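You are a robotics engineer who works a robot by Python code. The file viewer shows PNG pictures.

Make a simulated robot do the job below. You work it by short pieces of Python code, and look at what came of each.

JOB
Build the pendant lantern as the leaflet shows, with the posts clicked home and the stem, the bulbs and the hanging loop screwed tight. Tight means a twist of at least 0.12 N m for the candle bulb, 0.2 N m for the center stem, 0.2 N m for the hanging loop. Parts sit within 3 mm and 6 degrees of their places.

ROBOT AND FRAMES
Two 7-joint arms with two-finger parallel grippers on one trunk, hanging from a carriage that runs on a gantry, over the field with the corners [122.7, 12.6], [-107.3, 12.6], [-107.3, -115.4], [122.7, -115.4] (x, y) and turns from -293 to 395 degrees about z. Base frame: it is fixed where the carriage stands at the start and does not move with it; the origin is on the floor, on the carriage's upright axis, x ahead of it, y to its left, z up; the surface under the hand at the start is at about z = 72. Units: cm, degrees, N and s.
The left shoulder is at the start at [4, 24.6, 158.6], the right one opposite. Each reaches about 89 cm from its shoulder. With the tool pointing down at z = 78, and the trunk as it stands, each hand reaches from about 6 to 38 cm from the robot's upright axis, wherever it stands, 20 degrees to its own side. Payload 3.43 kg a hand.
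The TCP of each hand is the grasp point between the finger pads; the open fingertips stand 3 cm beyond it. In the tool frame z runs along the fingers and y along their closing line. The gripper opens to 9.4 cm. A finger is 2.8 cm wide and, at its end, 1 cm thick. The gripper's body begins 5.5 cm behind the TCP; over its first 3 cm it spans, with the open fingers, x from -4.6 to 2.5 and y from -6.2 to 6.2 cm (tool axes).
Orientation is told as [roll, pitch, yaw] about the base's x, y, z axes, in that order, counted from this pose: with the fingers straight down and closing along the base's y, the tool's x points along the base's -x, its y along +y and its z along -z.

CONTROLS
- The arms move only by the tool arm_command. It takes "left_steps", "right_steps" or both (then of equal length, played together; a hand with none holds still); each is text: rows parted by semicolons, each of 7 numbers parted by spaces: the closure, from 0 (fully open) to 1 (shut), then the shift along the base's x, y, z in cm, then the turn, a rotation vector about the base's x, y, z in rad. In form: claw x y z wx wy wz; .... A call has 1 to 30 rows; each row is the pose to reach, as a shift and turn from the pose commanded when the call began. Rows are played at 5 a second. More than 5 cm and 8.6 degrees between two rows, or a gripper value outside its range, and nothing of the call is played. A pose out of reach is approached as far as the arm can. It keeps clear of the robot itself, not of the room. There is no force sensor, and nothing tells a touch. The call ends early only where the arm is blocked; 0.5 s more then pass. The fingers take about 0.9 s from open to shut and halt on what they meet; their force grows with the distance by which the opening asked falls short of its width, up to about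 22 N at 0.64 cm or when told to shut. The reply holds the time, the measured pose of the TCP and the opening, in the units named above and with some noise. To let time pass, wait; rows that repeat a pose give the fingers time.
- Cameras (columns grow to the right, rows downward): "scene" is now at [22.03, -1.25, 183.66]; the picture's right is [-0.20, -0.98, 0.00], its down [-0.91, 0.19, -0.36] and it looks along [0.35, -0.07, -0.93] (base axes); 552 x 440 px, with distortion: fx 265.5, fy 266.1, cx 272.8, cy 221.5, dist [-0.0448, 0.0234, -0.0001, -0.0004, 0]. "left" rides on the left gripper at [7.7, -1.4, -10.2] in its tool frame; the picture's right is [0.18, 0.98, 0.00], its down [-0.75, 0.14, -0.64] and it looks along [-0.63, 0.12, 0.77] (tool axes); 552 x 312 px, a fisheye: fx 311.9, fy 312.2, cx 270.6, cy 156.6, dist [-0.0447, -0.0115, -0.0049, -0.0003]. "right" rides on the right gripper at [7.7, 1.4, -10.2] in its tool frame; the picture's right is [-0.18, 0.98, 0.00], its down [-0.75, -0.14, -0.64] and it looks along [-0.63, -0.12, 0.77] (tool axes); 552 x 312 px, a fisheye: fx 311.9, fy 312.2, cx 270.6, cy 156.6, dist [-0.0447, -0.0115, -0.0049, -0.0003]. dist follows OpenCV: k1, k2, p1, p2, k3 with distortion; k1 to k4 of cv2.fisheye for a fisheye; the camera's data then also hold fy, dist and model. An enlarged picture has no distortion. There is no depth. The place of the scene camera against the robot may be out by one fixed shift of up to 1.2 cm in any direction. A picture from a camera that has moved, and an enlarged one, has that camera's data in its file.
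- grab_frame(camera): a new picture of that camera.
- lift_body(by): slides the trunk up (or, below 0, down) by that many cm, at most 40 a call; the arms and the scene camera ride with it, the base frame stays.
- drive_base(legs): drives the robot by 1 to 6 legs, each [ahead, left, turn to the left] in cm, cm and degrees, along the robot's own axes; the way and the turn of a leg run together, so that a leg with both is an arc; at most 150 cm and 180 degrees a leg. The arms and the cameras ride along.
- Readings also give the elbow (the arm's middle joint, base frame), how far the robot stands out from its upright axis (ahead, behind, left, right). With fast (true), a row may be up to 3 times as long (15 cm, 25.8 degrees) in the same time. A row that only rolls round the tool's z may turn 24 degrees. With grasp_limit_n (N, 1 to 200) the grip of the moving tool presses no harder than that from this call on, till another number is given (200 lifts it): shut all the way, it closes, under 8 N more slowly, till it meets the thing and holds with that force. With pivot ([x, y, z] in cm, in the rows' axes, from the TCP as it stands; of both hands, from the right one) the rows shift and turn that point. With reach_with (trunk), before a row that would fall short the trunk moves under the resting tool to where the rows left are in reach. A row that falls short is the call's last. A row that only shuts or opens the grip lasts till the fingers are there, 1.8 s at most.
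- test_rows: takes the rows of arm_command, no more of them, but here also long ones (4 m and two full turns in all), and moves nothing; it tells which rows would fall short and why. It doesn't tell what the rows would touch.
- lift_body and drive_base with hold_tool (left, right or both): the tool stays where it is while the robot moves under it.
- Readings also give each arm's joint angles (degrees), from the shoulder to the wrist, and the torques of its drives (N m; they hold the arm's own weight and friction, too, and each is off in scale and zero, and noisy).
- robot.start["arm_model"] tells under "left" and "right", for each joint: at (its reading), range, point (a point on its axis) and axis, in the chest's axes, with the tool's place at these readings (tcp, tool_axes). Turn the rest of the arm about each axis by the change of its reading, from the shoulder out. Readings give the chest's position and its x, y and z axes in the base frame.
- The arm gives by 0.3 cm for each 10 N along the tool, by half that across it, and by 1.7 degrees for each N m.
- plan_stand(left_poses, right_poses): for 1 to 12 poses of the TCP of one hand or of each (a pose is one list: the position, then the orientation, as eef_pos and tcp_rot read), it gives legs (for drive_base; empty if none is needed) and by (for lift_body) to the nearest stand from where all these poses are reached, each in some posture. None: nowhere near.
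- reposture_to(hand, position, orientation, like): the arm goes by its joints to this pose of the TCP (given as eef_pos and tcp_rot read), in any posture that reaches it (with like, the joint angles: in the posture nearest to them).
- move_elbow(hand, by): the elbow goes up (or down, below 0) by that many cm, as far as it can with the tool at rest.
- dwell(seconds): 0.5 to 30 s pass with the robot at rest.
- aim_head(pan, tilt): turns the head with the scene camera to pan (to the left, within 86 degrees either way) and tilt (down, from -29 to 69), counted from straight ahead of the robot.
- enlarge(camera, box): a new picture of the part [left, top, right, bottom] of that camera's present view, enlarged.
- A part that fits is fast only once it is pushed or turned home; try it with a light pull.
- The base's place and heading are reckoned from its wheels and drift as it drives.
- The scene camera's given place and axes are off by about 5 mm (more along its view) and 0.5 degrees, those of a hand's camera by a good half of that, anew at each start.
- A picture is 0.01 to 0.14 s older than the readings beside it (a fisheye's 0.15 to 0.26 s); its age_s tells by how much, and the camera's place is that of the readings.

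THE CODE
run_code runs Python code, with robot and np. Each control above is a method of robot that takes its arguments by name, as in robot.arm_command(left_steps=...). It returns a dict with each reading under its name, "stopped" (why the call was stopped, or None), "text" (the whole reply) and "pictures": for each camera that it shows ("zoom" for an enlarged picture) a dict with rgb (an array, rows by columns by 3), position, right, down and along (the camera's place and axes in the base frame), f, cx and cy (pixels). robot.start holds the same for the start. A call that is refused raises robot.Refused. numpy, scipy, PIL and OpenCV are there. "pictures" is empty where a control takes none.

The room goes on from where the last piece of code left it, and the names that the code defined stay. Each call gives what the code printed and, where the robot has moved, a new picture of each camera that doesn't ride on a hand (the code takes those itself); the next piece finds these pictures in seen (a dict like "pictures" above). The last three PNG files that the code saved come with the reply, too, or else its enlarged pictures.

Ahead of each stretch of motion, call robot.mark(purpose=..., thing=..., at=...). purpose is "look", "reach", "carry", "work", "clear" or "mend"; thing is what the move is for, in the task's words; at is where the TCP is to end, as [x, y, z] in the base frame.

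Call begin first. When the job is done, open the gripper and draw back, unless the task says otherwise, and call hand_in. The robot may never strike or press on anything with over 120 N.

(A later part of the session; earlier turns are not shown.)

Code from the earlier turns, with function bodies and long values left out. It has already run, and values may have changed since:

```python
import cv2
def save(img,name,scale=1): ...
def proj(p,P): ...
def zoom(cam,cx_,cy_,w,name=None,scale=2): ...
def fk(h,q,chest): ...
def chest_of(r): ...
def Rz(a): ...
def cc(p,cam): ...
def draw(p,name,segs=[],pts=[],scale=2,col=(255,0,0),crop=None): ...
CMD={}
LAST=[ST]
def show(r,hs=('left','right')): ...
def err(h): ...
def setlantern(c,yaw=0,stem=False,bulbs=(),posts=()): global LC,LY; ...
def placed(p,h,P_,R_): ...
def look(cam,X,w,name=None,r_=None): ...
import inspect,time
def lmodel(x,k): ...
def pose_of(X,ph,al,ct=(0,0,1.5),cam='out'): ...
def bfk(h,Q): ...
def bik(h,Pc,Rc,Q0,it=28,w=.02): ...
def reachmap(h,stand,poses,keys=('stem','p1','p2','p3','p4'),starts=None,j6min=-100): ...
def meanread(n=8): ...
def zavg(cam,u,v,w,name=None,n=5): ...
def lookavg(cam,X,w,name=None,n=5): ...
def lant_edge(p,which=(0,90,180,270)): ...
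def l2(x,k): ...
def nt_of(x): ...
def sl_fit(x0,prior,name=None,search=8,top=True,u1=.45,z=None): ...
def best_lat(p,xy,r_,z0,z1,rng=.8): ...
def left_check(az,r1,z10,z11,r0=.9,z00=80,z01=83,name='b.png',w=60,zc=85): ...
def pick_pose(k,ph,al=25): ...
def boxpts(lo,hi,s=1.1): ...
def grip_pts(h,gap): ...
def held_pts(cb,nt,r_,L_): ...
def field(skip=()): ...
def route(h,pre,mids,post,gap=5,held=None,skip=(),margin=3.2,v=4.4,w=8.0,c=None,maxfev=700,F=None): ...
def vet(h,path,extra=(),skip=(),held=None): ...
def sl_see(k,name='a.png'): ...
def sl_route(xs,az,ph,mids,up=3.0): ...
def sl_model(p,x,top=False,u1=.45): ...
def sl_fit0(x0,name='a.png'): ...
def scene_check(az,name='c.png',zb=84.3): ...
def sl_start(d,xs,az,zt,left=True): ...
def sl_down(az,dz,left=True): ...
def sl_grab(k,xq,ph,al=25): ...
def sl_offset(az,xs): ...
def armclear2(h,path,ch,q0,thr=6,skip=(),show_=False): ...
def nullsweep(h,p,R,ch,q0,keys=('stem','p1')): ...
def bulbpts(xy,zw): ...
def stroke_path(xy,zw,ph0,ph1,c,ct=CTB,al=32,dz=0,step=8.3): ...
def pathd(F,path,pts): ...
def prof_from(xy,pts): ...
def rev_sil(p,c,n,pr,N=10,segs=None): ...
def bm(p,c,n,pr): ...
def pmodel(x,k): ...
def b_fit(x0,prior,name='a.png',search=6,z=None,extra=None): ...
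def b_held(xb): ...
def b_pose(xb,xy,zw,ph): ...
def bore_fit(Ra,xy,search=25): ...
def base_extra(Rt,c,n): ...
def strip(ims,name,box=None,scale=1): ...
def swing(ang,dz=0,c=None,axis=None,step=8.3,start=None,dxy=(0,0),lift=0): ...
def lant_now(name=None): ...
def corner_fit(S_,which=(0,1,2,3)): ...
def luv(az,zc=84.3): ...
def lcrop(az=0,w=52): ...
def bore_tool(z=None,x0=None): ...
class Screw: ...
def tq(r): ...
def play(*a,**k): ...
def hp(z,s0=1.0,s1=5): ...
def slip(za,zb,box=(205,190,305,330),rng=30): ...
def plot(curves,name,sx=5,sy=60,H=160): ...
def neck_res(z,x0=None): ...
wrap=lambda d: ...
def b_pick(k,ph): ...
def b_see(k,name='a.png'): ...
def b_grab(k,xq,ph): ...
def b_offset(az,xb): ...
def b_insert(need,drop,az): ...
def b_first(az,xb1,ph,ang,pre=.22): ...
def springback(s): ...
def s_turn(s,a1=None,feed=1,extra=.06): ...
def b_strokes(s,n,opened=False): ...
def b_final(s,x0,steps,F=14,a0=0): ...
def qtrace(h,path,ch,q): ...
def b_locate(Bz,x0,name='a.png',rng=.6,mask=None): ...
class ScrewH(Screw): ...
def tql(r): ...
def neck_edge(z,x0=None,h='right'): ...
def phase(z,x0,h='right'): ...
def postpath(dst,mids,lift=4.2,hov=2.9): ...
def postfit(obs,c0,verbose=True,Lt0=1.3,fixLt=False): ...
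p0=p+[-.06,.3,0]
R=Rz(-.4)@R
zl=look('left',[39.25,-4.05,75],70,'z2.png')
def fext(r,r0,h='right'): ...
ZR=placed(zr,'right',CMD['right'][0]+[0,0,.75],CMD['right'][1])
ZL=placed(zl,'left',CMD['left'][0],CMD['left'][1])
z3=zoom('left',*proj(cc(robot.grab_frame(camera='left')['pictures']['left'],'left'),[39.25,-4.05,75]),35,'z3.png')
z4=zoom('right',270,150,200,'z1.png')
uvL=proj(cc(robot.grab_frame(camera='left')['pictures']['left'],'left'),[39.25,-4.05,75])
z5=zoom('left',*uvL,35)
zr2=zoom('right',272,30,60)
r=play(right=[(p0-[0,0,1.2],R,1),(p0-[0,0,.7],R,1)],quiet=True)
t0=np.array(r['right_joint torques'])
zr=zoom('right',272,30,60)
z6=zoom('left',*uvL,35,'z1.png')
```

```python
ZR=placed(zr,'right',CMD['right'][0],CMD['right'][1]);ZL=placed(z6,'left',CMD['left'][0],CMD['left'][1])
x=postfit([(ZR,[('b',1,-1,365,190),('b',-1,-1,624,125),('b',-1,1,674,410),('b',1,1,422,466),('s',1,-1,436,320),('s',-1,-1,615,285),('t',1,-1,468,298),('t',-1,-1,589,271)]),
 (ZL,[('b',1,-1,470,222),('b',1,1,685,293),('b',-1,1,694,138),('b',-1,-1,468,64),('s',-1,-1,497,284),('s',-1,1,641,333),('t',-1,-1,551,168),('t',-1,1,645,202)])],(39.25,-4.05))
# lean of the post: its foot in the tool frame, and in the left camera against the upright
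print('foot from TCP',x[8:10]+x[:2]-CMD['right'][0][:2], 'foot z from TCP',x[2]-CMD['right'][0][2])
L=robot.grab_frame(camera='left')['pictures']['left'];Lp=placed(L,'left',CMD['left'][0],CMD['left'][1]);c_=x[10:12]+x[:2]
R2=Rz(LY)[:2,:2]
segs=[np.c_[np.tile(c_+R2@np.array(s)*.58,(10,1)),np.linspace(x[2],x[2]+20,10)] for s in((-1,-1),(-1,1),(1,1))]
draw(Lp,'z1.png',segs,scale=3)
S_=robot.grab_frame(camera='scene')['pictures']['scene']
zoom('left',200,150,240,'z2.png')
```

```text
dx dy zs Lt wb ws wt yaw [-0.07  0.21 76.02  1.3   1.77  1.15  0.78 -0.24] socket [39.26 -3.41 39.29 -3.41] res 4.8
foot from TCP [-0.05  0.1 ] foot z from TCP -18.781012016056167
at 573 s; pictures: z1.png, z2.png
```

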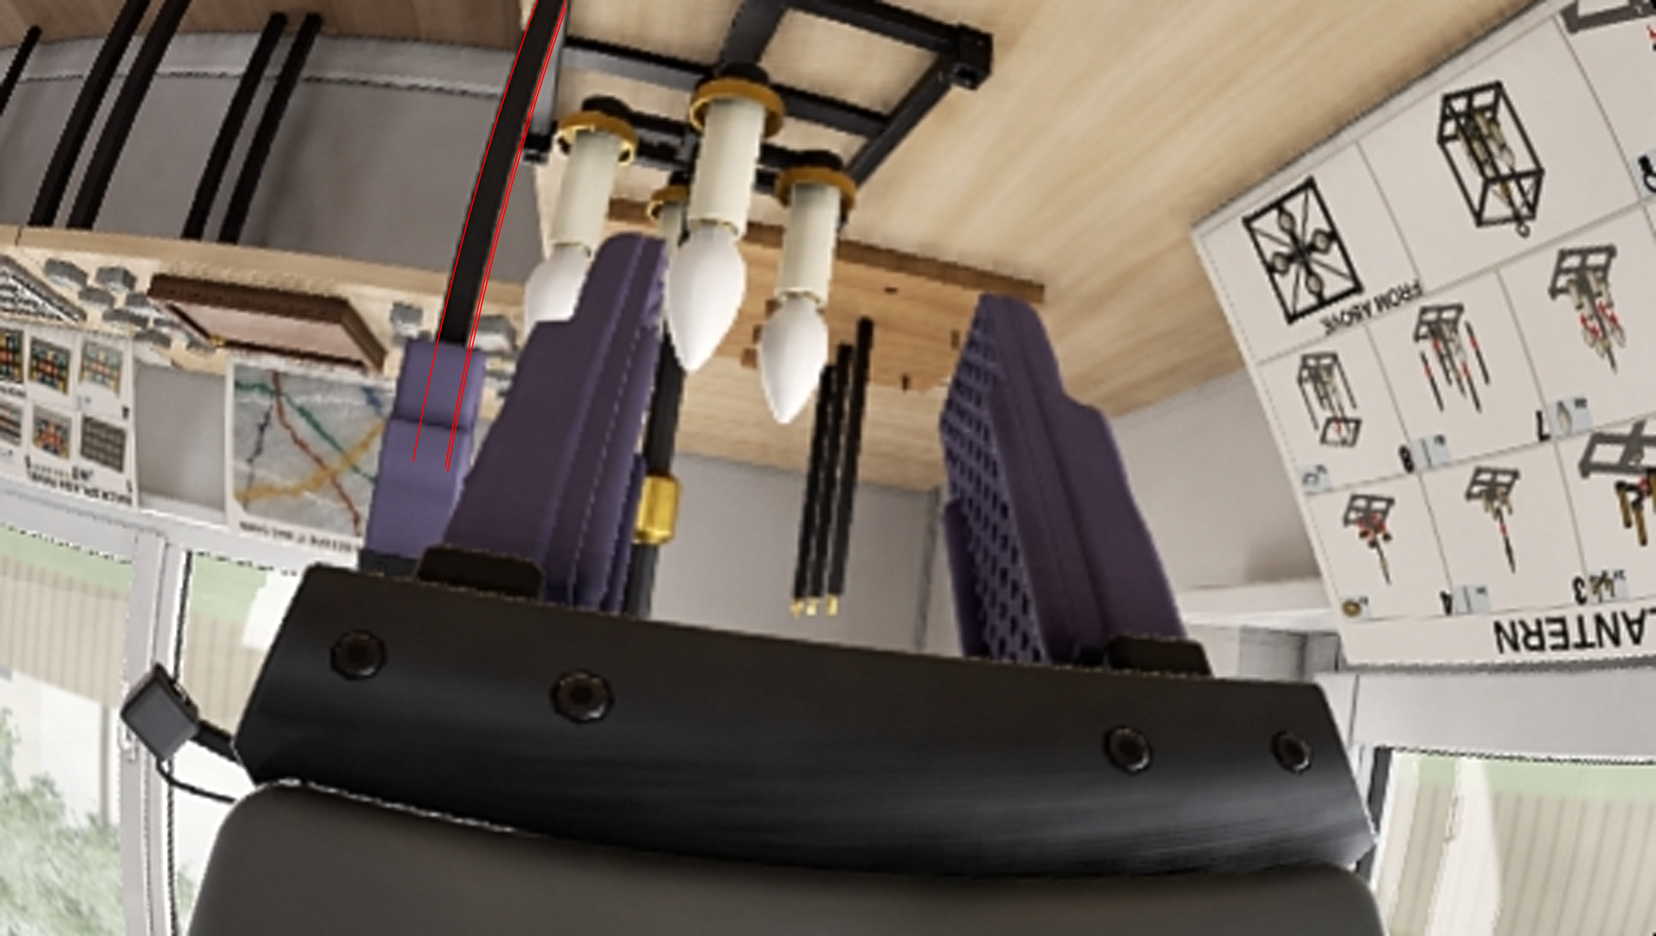

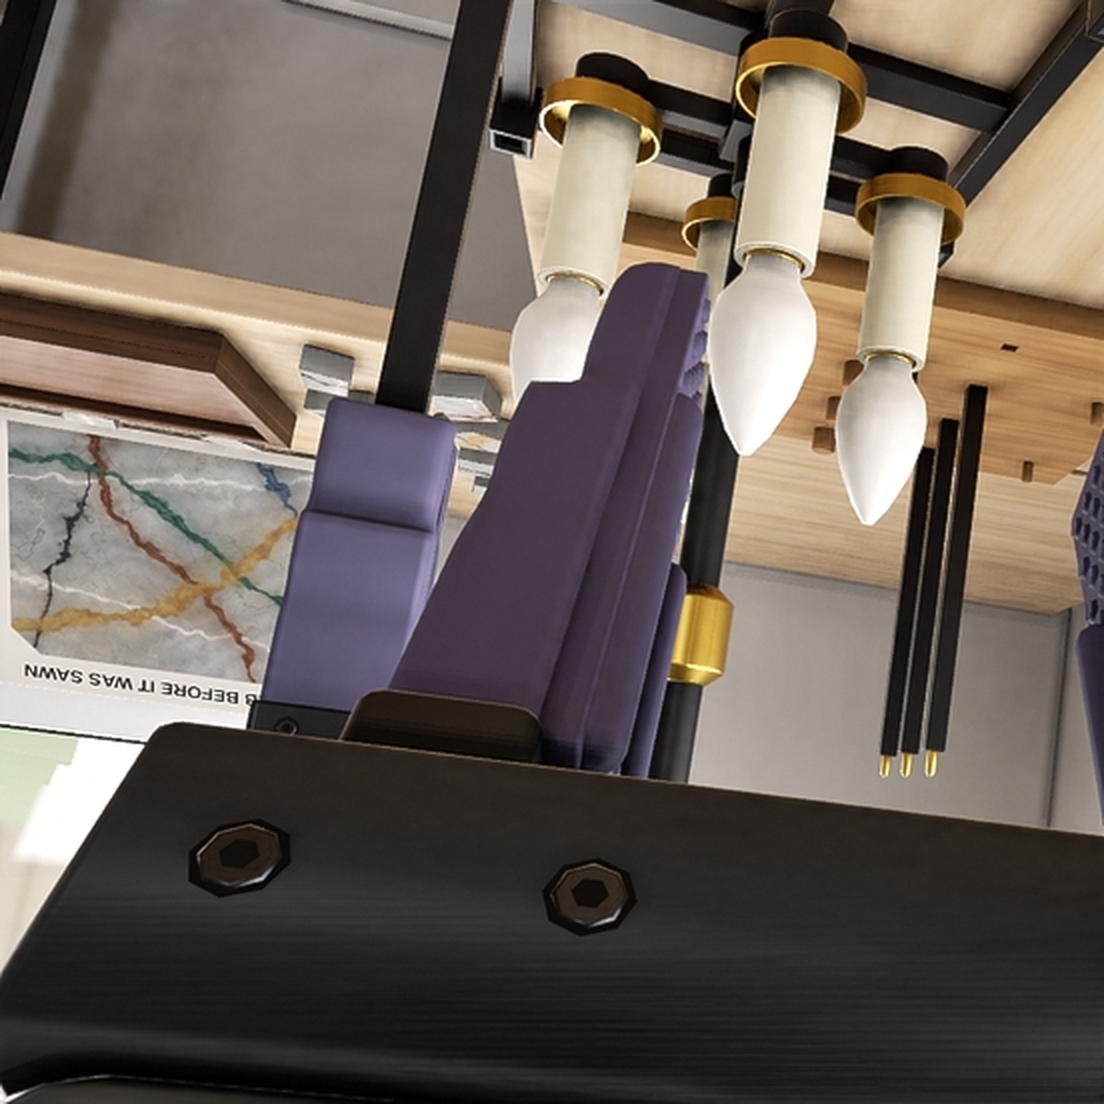

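```python
p0=p0+[.05,-.17,0]
r=play(right=[(p0-[0,0,z],R,1) for z in(1.1,1.8,2.4,2.9,3.3,3.5)],quiet=True);print(tq(r),fext(r,t0).round(1));show(r,['right'])
z7=zoom('left',*uvL,35)
zr3=zoom('right',272,30,60)
strip([z3,z7],'z1.png',(180,0,420,240),2);strip([zr2,zr3],'z2.png',(150,40,400,300),2)
z4b=zoom('right',270,150,200);strip([z4,z4b],'z3.png',(200,330,360,480),3)
```

```text
([0.15, -0.25, 0.78, 2.98, 0.24, 0.68, -0.02], [0.02, -0.24, 1.0], 1.18, [-8, 24, -68, 93, -3, -68, 78]) [ 6.6 -2.9 23.7  0.2  0.6  0. ]
r t 575.1 pos [39.31, -3.71, 93.0] err [ 0.02 -0.24  1.  ] [-0.27  0.33 -0.55] gap 1.18 q [-8.5, 23.6, -67.7, 92.8, -3.0, -67.6, 78.1] tau [0.15, -0.25, 0.78, 2.98, 0.24, 0.68, -0.02]
at 575 s; pictures: scene, z1.png, z2.png, z3.png
```

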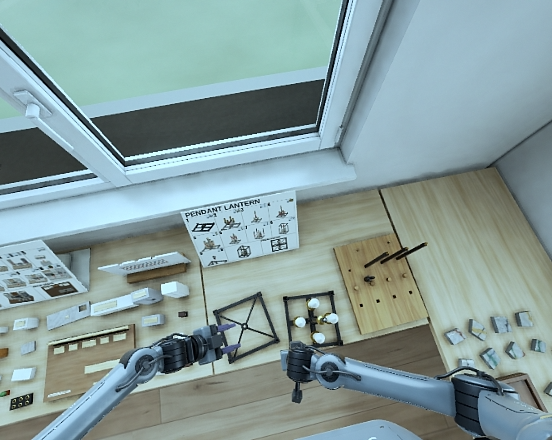

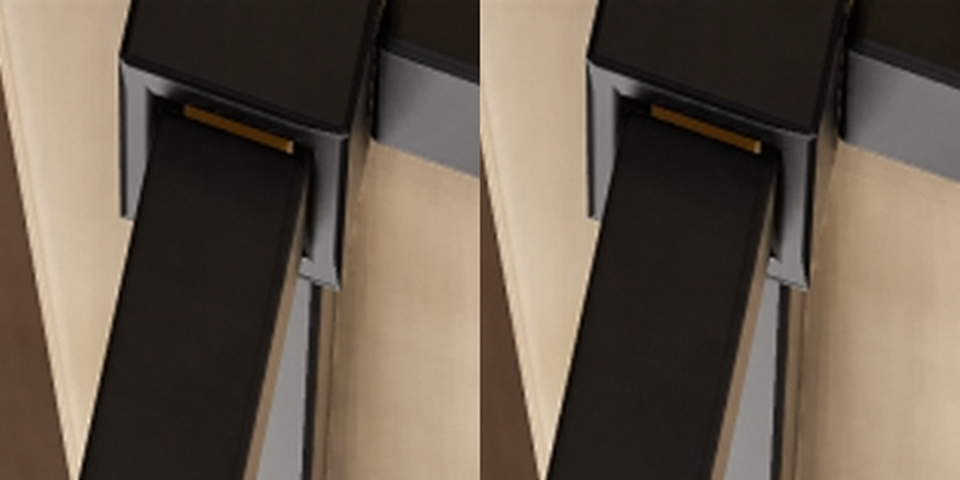

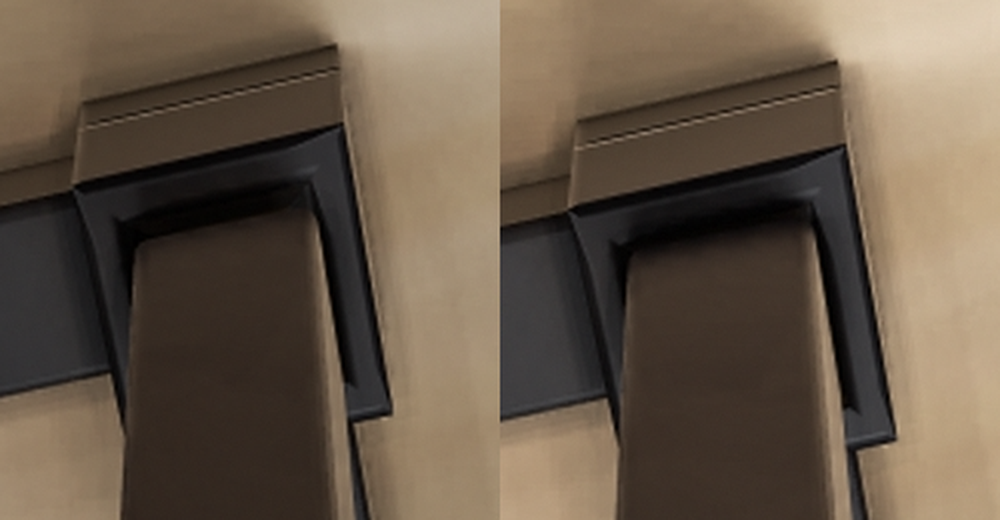

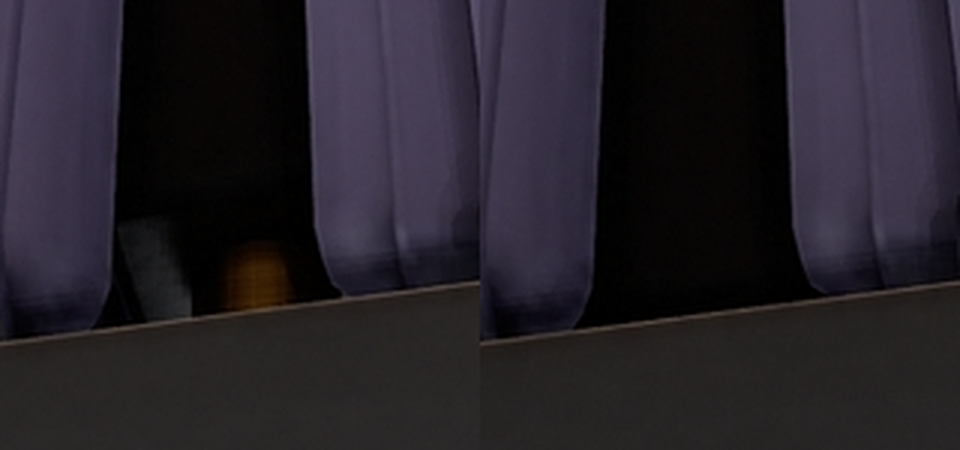

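```python
r=play(right=[(p0-[0,0,z],R,1) for z in(3.75,4.0)],quiet=True);print(tq(r),fext(r,t0).round(1));show(r,['right'])
z8=zoom('left',*uvL,35)
zr4=zoom('right',272,30,60)
strip([z7,z8],'z1.png',(180,0,420,240),2);strip([zr3,zr4],'z2.png',(150,40,400,300),2)
```

```text
([0.03, 0.71, 1.36, 0.08, 0.15, 1.86, 0.03], [0.01, -0.25, 1.5], 1.18, [-8, 24, -68, 93, -3, -68, 78]) [ 6.8 -5.5 36.8  1.2 -0.7  0.1]
r t 575.6 pos [39.3, -3.72, 93.0] err [ 0.01 -0.25  1.5 ] [-0.17  0.32 -0.55] gap 1.18 q [-8.5, 23.5, -67.7, 92.6, -2.8, -67.5, 78.0] tau [0.03, 0.71, 1.36, 0.08, 0.15, 1.86, 0.03]
at 576 s; pictures: scene, z1.png, z2.png
```

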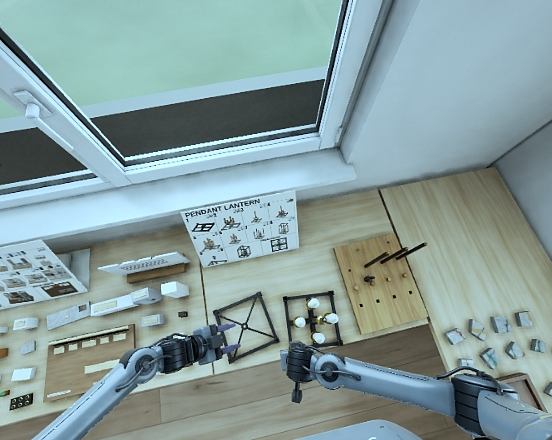

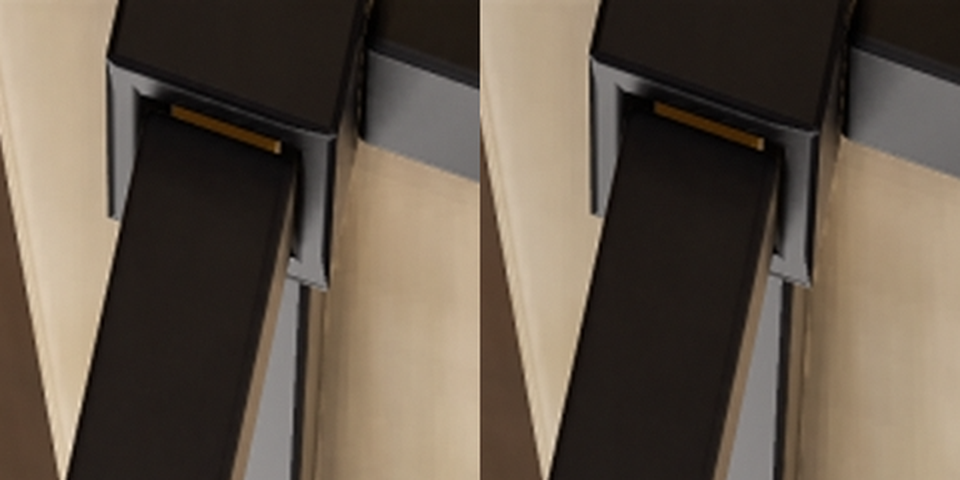

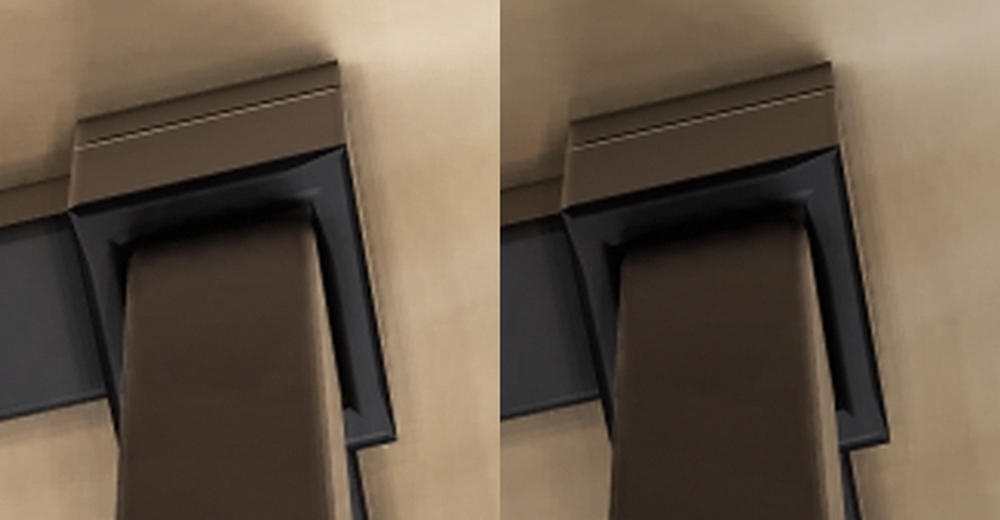

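```python
r=play(right=[(p0-[0,0,3.1],R,1),(p0-[0,0,2.42],R,1)],quiet=True);print(tq(r),fext(r,t0).round(1));show(r,['right'])
z9=zoom('left',*uvL,35)
zr5=zoom('right',272,30,60)
strip([z8,z9],'z1.png',(180,0,420,240),2);strip([zr4,zr5],'z2.png',(150,40,400,300),2)
```

```text
([0.57, -0.86, 1.17, 9.38, 0.1, 0.26, 0.0], [0.03, -0.12, 0.14], 1.18, [-9, 24, -67, 94, -3, -68, 78]) [-2.  -1.1 -2.   0.6 -0.8  0.1]
r t 576.5 pos [39.32, -3.59, 93.22] err [ 0.03 -0.12  0.14] [-0.41 -0.06 -0.65] gap 1.18 q [-8.8, 23.8, -67.2, 93.7, -3.0, -68.4, 77.8] tau [0.57, -0.86, 1.17, 9.38, 0.1, 0.26, 0.0]
at 576 s; pictures: scene, z1.png, z2.png
```

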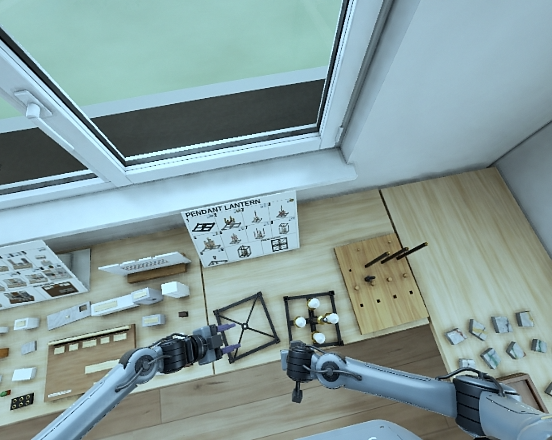

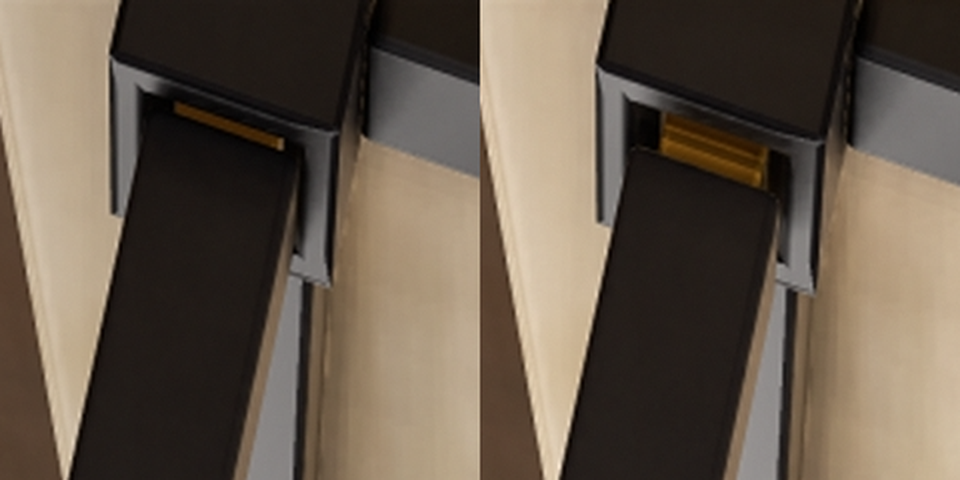

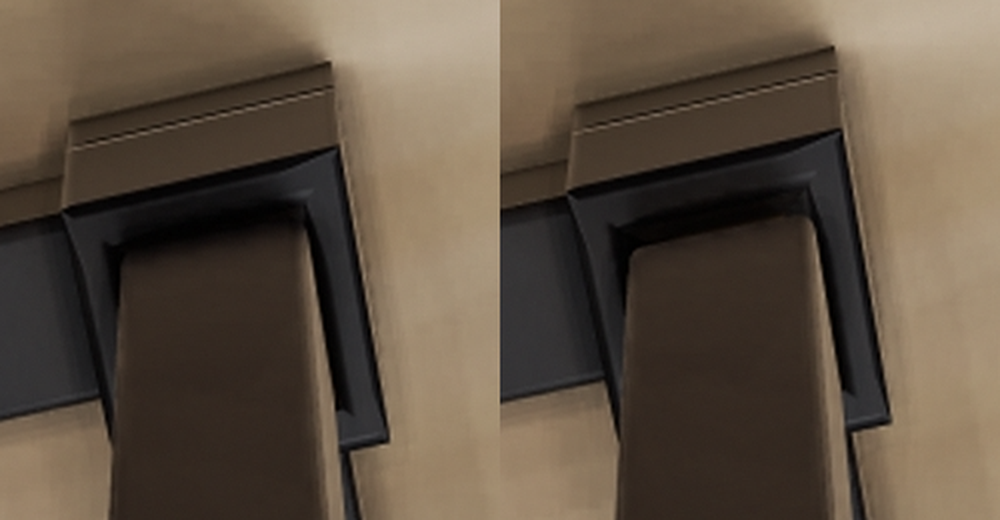

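```python
def brass(z,xy=(39.25,-3.41)):
    P_=placed(z,'left',CMD['left'][0],CMD['left'][1]);a=proj(P_,np.r_[xy,74.35]+[-.4,0,0]);b=proj(P_,np.r_[xy,75.35]+[-.4,0,0]);d=b-a
    im=z['rgb'].astype(float);m=np.clip((im[...,0]-im[...,2]-15)/25,0,1)*(im[...,2]<70)
    n,lab,st,cen=cv2.connectedComponentsWithStats((m>.5).astype(np.uint8));k=1+np.argmin(np.linalg.norm(cen[1:]-a,axis=1)+1e3*(st[1:,4]<40))
    u=d/np.linalg.norm(d);t=np.arange(-90,90,.25);out=[]
    for o in np.linspace(-10,10,7):
        q=(cen[k]+[o,0]+t[:,None]*u).astype(np.float32);out.append(cv2.remap(m.astype(np.float32),q[None,:,0],q[None,:,1],cv2.INTER_LINEAR)[0].sum()*.25)
    return round(float(np.median(out)/np.linalg.norm(d)),3)
print([brass(z) for z in (z3,z5,z7,z8,z9)])
zz=look('right',[0,0,0],50) if False else None
a=zoom('left',490,150,130,'z1.png')
```

```text
[0.112, 0.374, 0.111, 0.108, 0.404]
at 576 s; pictures: z1.png
```

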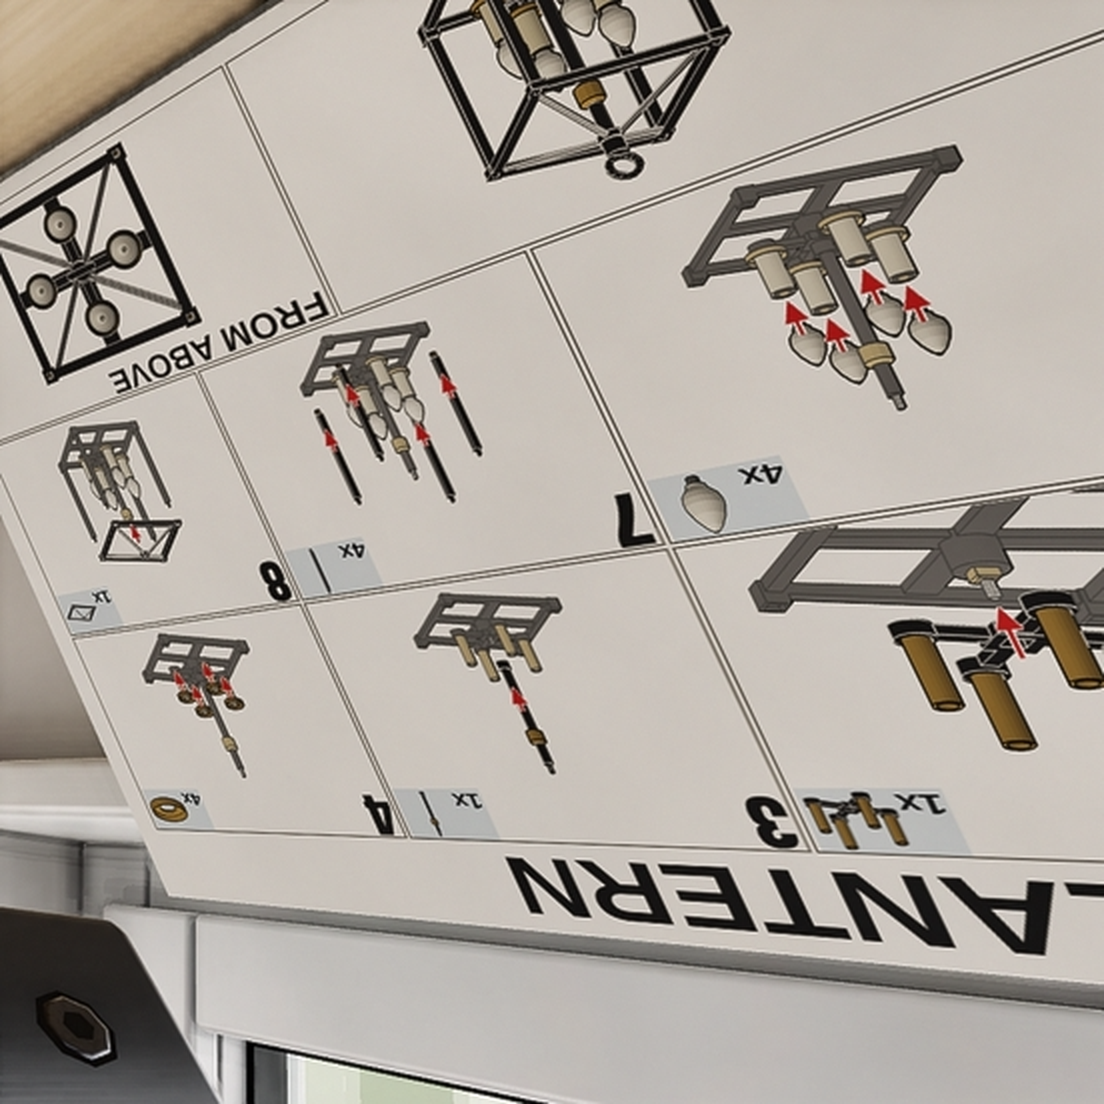

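```python
def step(z,p_=None,R_=None):
    r=play(right=[((p0 if p_ is None else p_)-[0,0,z],R if R_ is None else R_,1)],quiet=True);zz=zoom('left',*uvL,35)
    print('cmd',z,'z',r['right_eef_pos'][2],'err',err('right').round(2),'brass',brass(zz),'tau',r['right_joint torques'],'t',r['time']);return zz
ims=[step(z) for z in (2.22,2.02)]
strip(ims,'z1.png',(180,0,420,240),2)
```

```text
cmd 2.22 z 93.5 err [-0.03 -0.1   0.22] brass 0.593 tau [0.01, -0.87, 1.2, 9.27, -0.02, 0.11, -0.08] t 577.0
cmd 2.02 z 93.64 err [-0.11 -0.12  0.16] brass 0.756 tau [0.51, -0.93, 0.89, 9.15, 0.12, 0.0, -0.01] t 577.6
at 578 s; pictures: scene, z1.png
```

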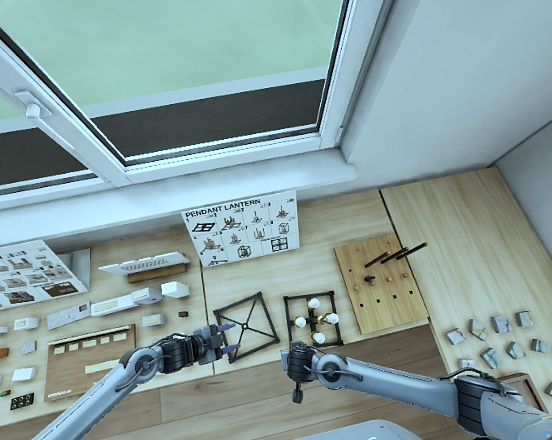

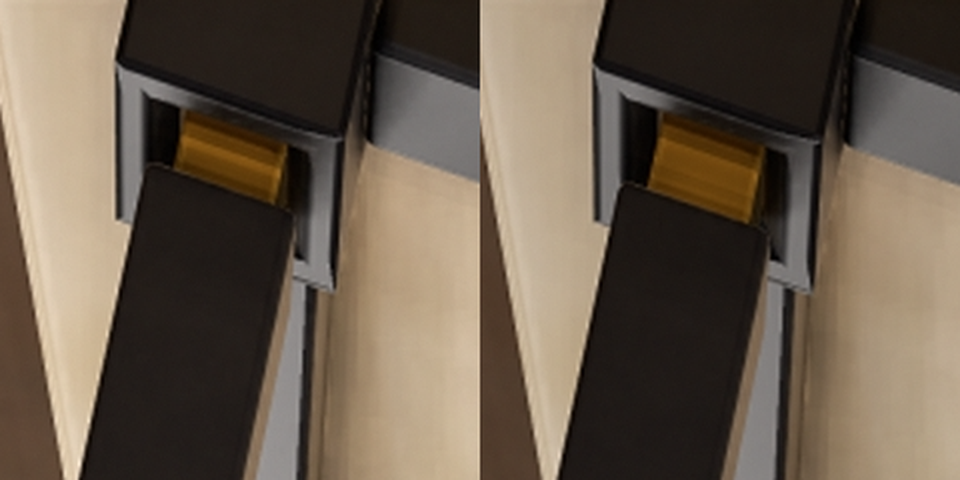

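```python
r=play(right=[(p0-[0,0,z],R,1) for z in(1.5,1.0,1.0,1.6,2.1)],quiet=True)
zz=zoom('left',*uvL,35);print(tq(r),brass(zz))
ims=[step(z) for z in (2.35,2.5,2.62,2.74,2.86)]
strip(ims,'z1.png',(200,20,380,180),2)
```

```text
([-0.48, -1.12, 1.09, 9.37, -0.06, -0.17, -0.06], [-0.11, -0.12, 0.21], 1.18, [-9, 24, -67, 94, -3, -69, 78]) 0.965
cmd 2.35 z 93.29 err [-0.06 -0.04  0.14] brass 0.659 tau [-0.43, -0.82, 0.99, 9.32, 0.0, -0.04, -0.09] t 579.4
cmd 2.5 z 93.29 err [-0.01 -0.24  0.29] brass 0.544 tau [0.09, -1.32, 0.94, 9.02, 0.08, -0.08, -0.09] t 579.8
cmd 2.62 z 93.2 err [-0.09 -0.14  0.32] brass 0.406 tau [0.02, -1.18, 0.84, 9.08, 0.03, -0.13, -0.12] t 580.2
cmd 2.74 z 93.11 err [-0.1  -0.19  0.35] brass 0.206 tau [-0.41, -0.13, 1.05, 8.28, 0.0, 0.01, -0.03] t 580.9
cmd 2.86 z 92.92 err [-0.11 -0.12  0.28] brass 0.109 tau [0.18, 0.01, 0.52, 7.67, 0.05, -0.1, 0.13] t 581.4
at 581 s; pictures: scene, z1.png
```

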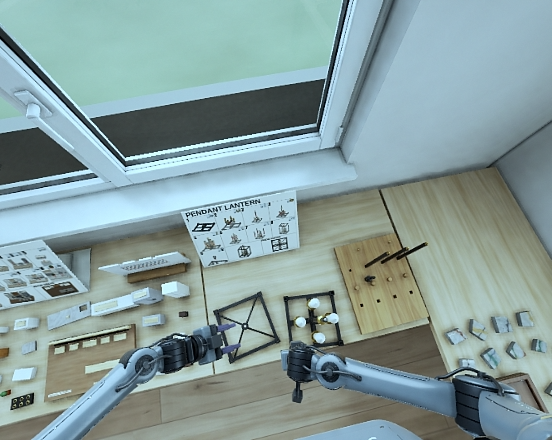

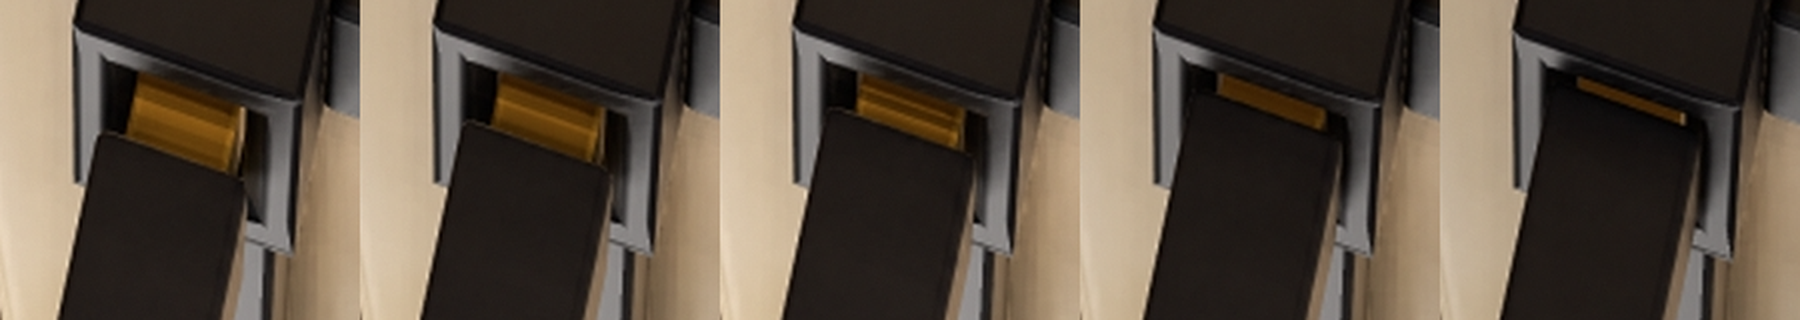

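```python
r=play(right=[(p0-[0,0,z],R,1) for z in(3.3,3.65)],quiet=True)
zz=zoom('left',*uvL,35);print(tq(r),brass(zz),zz.get('age_s'))
ims=[step(z) for z in (2.85,2.7,2.6)]
time.sleep(.5);zz=zoom('left',*uvL,35);print(brass(zz),zz.get('age_s'))
strip(ims+[zz],'z1.png',(200,20,380,180),2)
```

```text
([0.23, 1.24, -1.28, 1.59, 0.98, 1.22, 0.17], [-0.12, -0.09, 1.07], 1.18, [-8, 24, -68, 93, -4, -68, 79]) 0.115 0.155
cmd 2.85 z 92.92 err [-0.11 -0.13  0.27] brass 0.115 tau [-0.48, -0.92, 1.51, 9.06, 0.1, 0.05, -0.28] t 582.8
cmd 2.7 z 93.08 err [-0.05 -0.14  0.28] brass 0.222 tau [-0.16, -0.91, 0.84, 8.9, 0.03, 0.12, -0.1] t 583.5
cmd 2.6 z 93.11 err [ 0.08 -0.26  0.21] brass 0.218 tau [0.11, -0.53, 0.77, 8.89, 0.0, 0.05, -0.09] t 584.0
0.225 0.173
at 584 s; pictures: scene, z1.png
```

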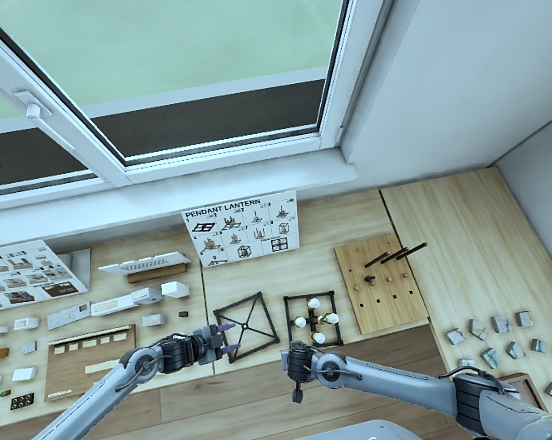

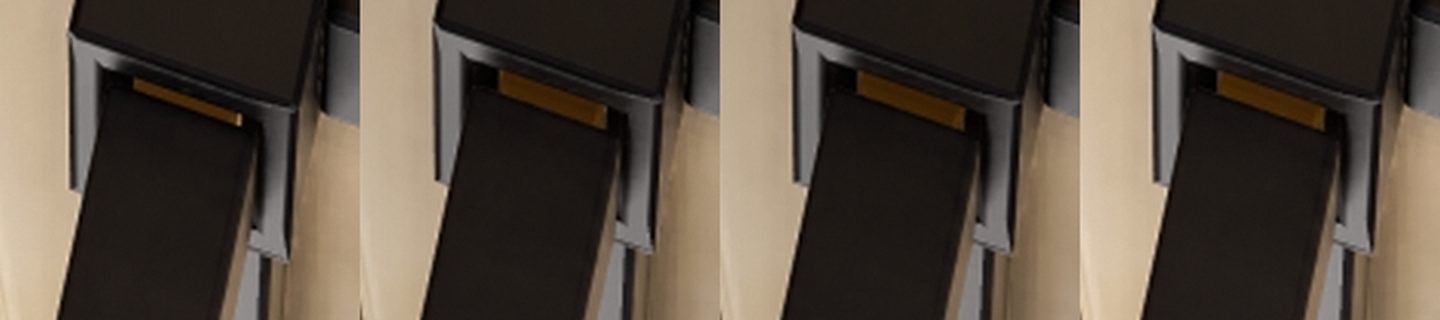

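```python
ims=[zz,step(2.5)]
strip(ims,'z1.png',(200,20,380,180),2)
```

```text
cmd 2.5 z 93.26 err [-0.06 -0.14  0.26] brass 0.366 tau [-0.56, -0.49, 0.65, 9.27, 0.08, 0.19, -0.03] t 584.7
at 585 s; pictures: scene, z1.png
```

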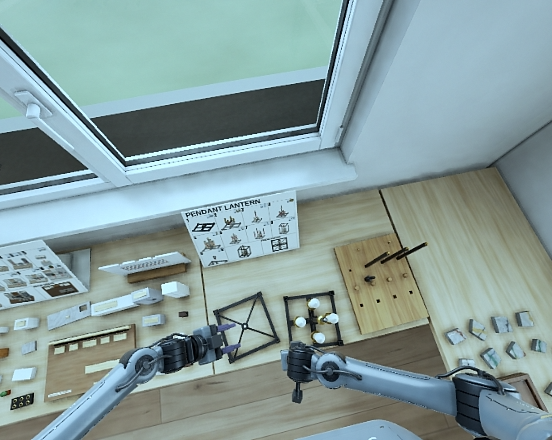

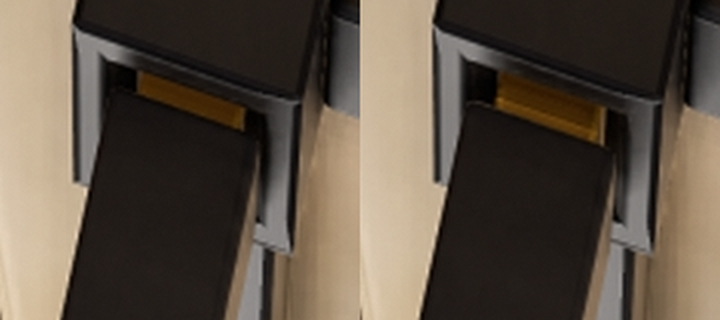

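```python
p0=p0+[0,-.05,0]
r=play(right=[(p0-[0,0,z],R,1) for z in(1.6,.3,-.4,.3,1.2,1.8,2.4,2.9)],quiet=True)
zz=zoom('left',*uvL,35);print(tq(r),brass(zz))
r=play(right=[(p0-[0,0,z],R,1) for z in(3.5,4.0,4.4)],quiet=True,grasp_limit_n=5)
z1_=zoom('left',*uvL,35);print(tq(r),brass(z1_),fext(r,t0).round(1))
strip([zz,z1_],'z1.png',(200,20,380,180),2)
```

```text
([-0.74, -1.07, -0.14, 7.22, 0.13, 0.17, -0.04], [-0.07, -0.23, 0.41], 1.18, [-8, 24, -68, 93, -3, -68, 78]) 0.117
([-1.15, 2.04, -0.09, -3.61, 0.12, 2.62, 0.19], [-0.11, -0.21, 1.89], 1.23, [-8, 23, -68, 92, -2, -67, 78]) 0.118 [ 9.2 -3.  51.5 -0.  -0.8  0.2]
at 588 s; pictures: scene, z1.png
```

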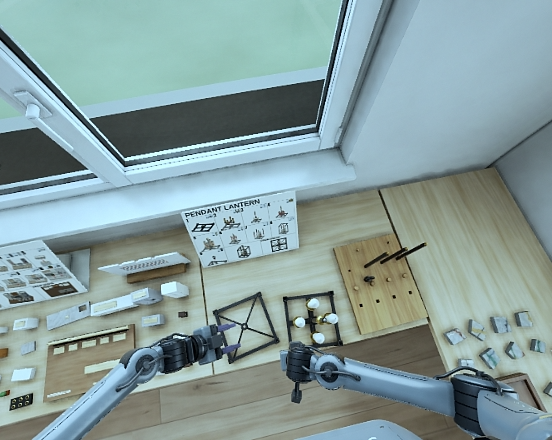

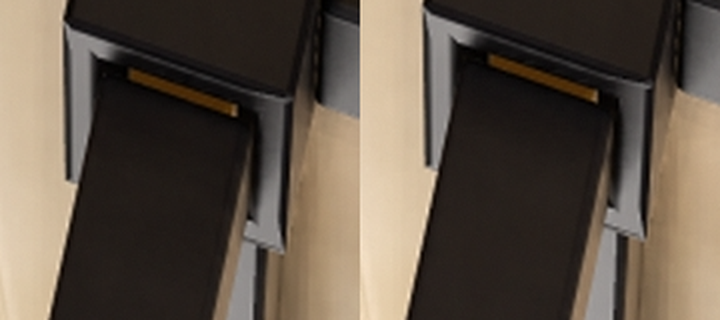

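```python
r=play(right=[(p0-[0,0,z],R,1) for z in(3.6,2.9)],quiet=True)
zz=zoom('left',*uvL,35);print(tq(r),brass(zz))
ims=[zz,step(2.6)]
strip(ims,'z1.png',(200,20,380,180),2)
```

```text
([-0.74, -0.84, 0.67, 8.26, -0.24, 0.31, -0.04], [-0.07, -0.23, 0.41], 1.19, [-9, 24, -68, 93, -2, -68, 78]) 0.114
cmd 2.6 z 93.02 err [-0.06 -0.24  0.12] brass 0.109 tau [-1.38, -1.04, 0.56, 10.14, -0.16, -0.24, -0.08] t 590.8
at 591 s; pictures: scene, z1.png
```

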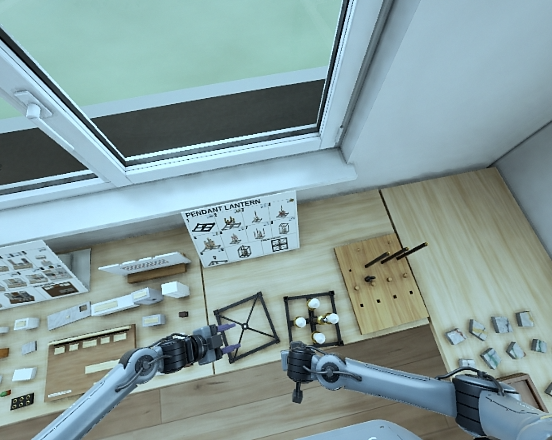

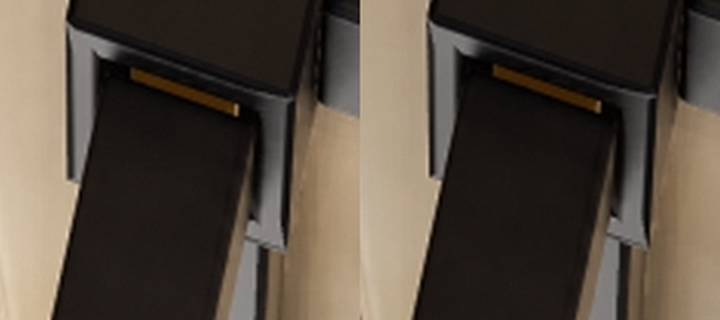

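```python
ims=[ims[-1],step(2.35)]
strip(ims,'z1.png',(200,20,380,180),2);print(fext(LAST[0],t0).round(1))
```

```text
cmd 2.35 z 93.48 err [-0.07 -0.31  0.33] brass 0.281 tau [0.06, -1.34, 1.28, 8.95, -0.06, 0.13, -0.15] t 591.6
[-0.5 -1.9 -0.3  1.1 -0.5 -0.1]
at 592 s; pictures: scene, z1.png
```

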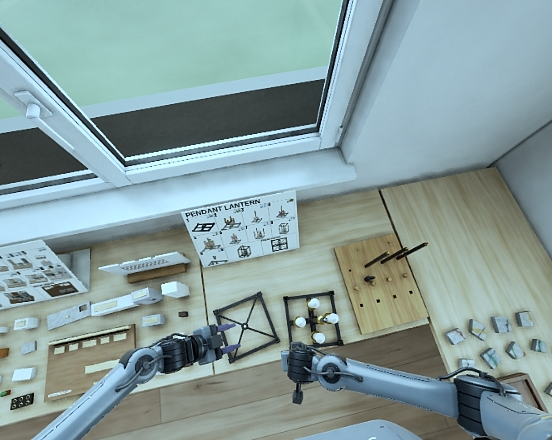

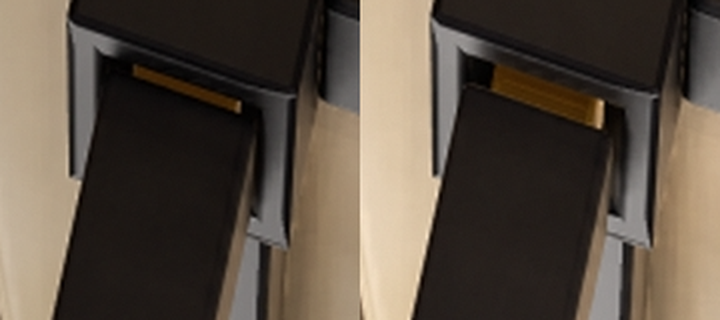

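```python
g=[robot.grab_frame(camera='left') for _ in range(12)]
print(g[0].keys())
if 'right_joint torques' in g[0]:
    T=np.array([x['right_joint torques'] for x in g]);print(T.mean(0).round(2),T.std(0).round(2));Z=np.array([x['right_eef_pos'] for x in g]);print(Z.mean(0).round(2),Z.std(0).round(2),[x['time'] for x in g])
print(brass(zoom('left',*uvL,35)))
```

```text
dict_keys(['stopped', 'text', 'taken', 'pictures'])
0.273
at 592 s; pictures: 1067_zoom.png
```

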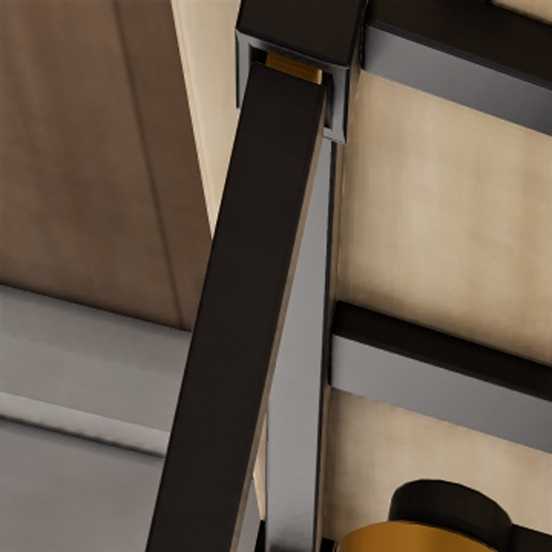

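```python
def camz(n=16): return np.mean([robot.grab_frame(camera='right')['pictures']['right']['position'] for _ in range(n)],0)
def step(z,**kw):
    r=play(right=[(p0-[0,0,z],R,1)],quiet=True,**kw);r2=robot.dwell(seconds=.5);LAST[0]=r2;zz=zoom('left',*uvL,35)
    T=(np.array(r['right_joint torques'])+r2['right_joint torques'])/2
    print('cmd',z,'zerr %.3f'%(camz()[2]-10.2-CMD['right'][0][2]),'brass',brass(zz),'j4',r['right_joint torques'][3],r2['right_joint torques'][3],'tau',T.round(2),'t',r2['time']);return zz
r=play(right=[(p0-[0,0,z],R,1) for z in(1.7,.8,.3,.8,1.5,2.0)],quiet=True,grasp_limit_n=12)
print(tq(r))
ims=[step(z) for z in (2.25,2.42,2.54)]
strip(ims,'z1.png',(200,20,380,180),2)
```

```text
([0.38, -0.91, 0.98, 9.16, 0.02, 0.27, -0.01], [-0.15, -0.27, 0.28], 1.18, [-8, 25, -68, 95, -3, -69, 79])
cmd 2.25 zerr 0.240 brass 0.382 j4 9.02 9.09 tau [ 0.09 -0.94  0.47  9.06  0.05  0.14 -0.04] t 594.3
cmd 2.42 zerr 0.160 brass 0.208 j4 7.91 8.55 tau [-0.03 -0.94  1.01  8.23  0.06  0.14 -0.12] t 595.2
cmd 2.54 zerr 0.270 brass 0.19 j4 7.97 8.23 tau [-0.29 -0.7   0.99  8.1   0.12  0.34 -0.08] t 596.3
at 596 s; pictures: scene, z1.png
```

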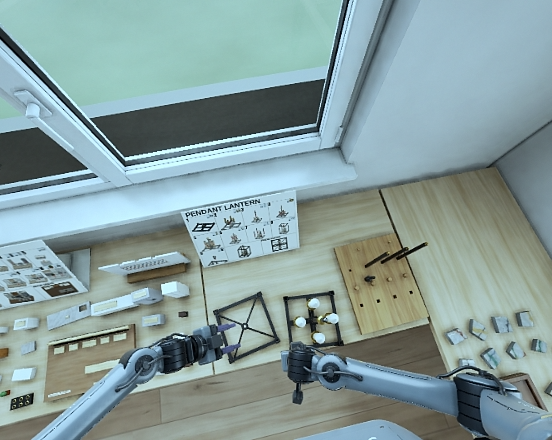

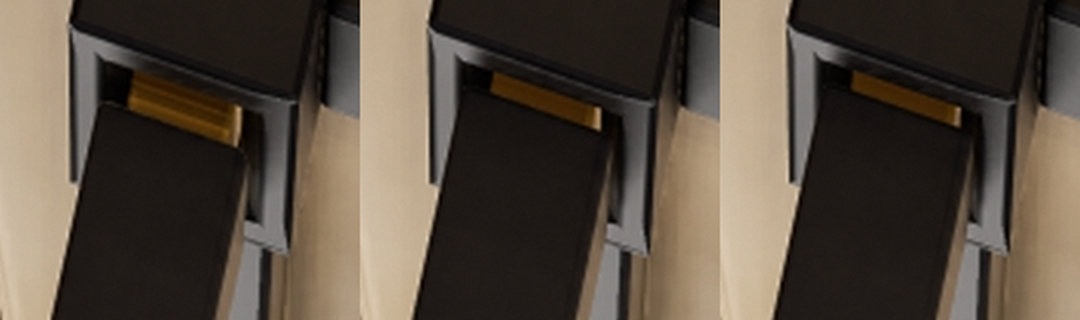

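```python
ims=[step(z) for z in (2.72,)]
r=play(right=[(p0-[0,0,3.05],R,1)],quiet=True);zz=zoom('left',*uvL,35);print(tq(r),brass(zz))
strip(ims+[zz],'z1.png',(200,20,380,180),2)
```

```text
cmd 2.72 zerr 0.400 brass 0.111 j4 6.79 6.9 tau [-0.45 -0.03  0.82  6.85  0.07  0.44 -0.06] t 597.2
([-0.35, 0.24, 1.34, 5.67, 0.01, 0.65, -0.03], [-0.09, -0.15, 0.61], 1.18, [-8, 24, -68, 93, -3, -68, 79]) 0.111
at 598 s; pictures: scene, z1.png
```

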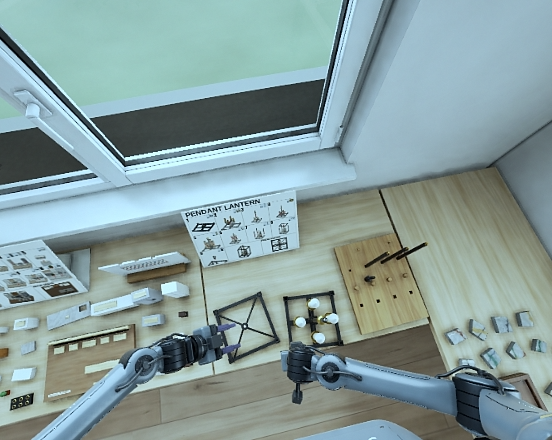

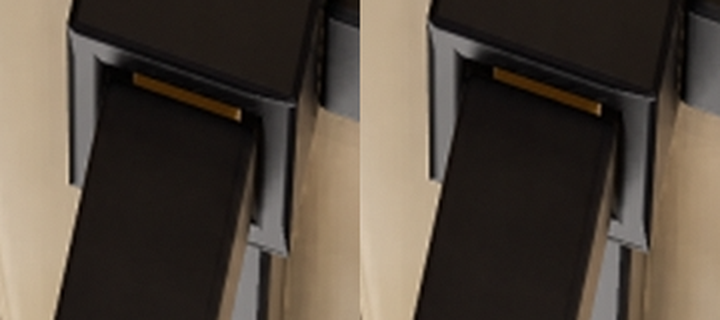

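```python
r=play(right=[(p0-[0,0,z],R,1) for z in(2.95,2.85,2.8)],quiet=True,grasp_limit_n=2.5);print(tq(r))
r=play(right=[(p0-[0,0,z],R,1) for z in(2.5,2.1)],quiet=True);zz=zoom('left',*uvL,35);print(tq(r),brass(zz),brass(zoom('left',*uvL,35)))
strip([zz],'z1.png',(200,20,380,180),2)
```

```text
([-0.55, -0.53, 1.31, 7.86, -0.02, 0.2, -0.02], [-0.02, -0.25, 0.25], 1.2, [-8, 24, -68, 93, -3, -68, 79])
([0.08, -0.69, 0.96, 9.68, 0.04, -0.06, -0.07], [0.09, -0.07, 0.14], 1.2, [-8, 24, -68, 95, -3, -69, 79]) 0.116 0.115
at 599 s; pictures: scene, z1.png
```

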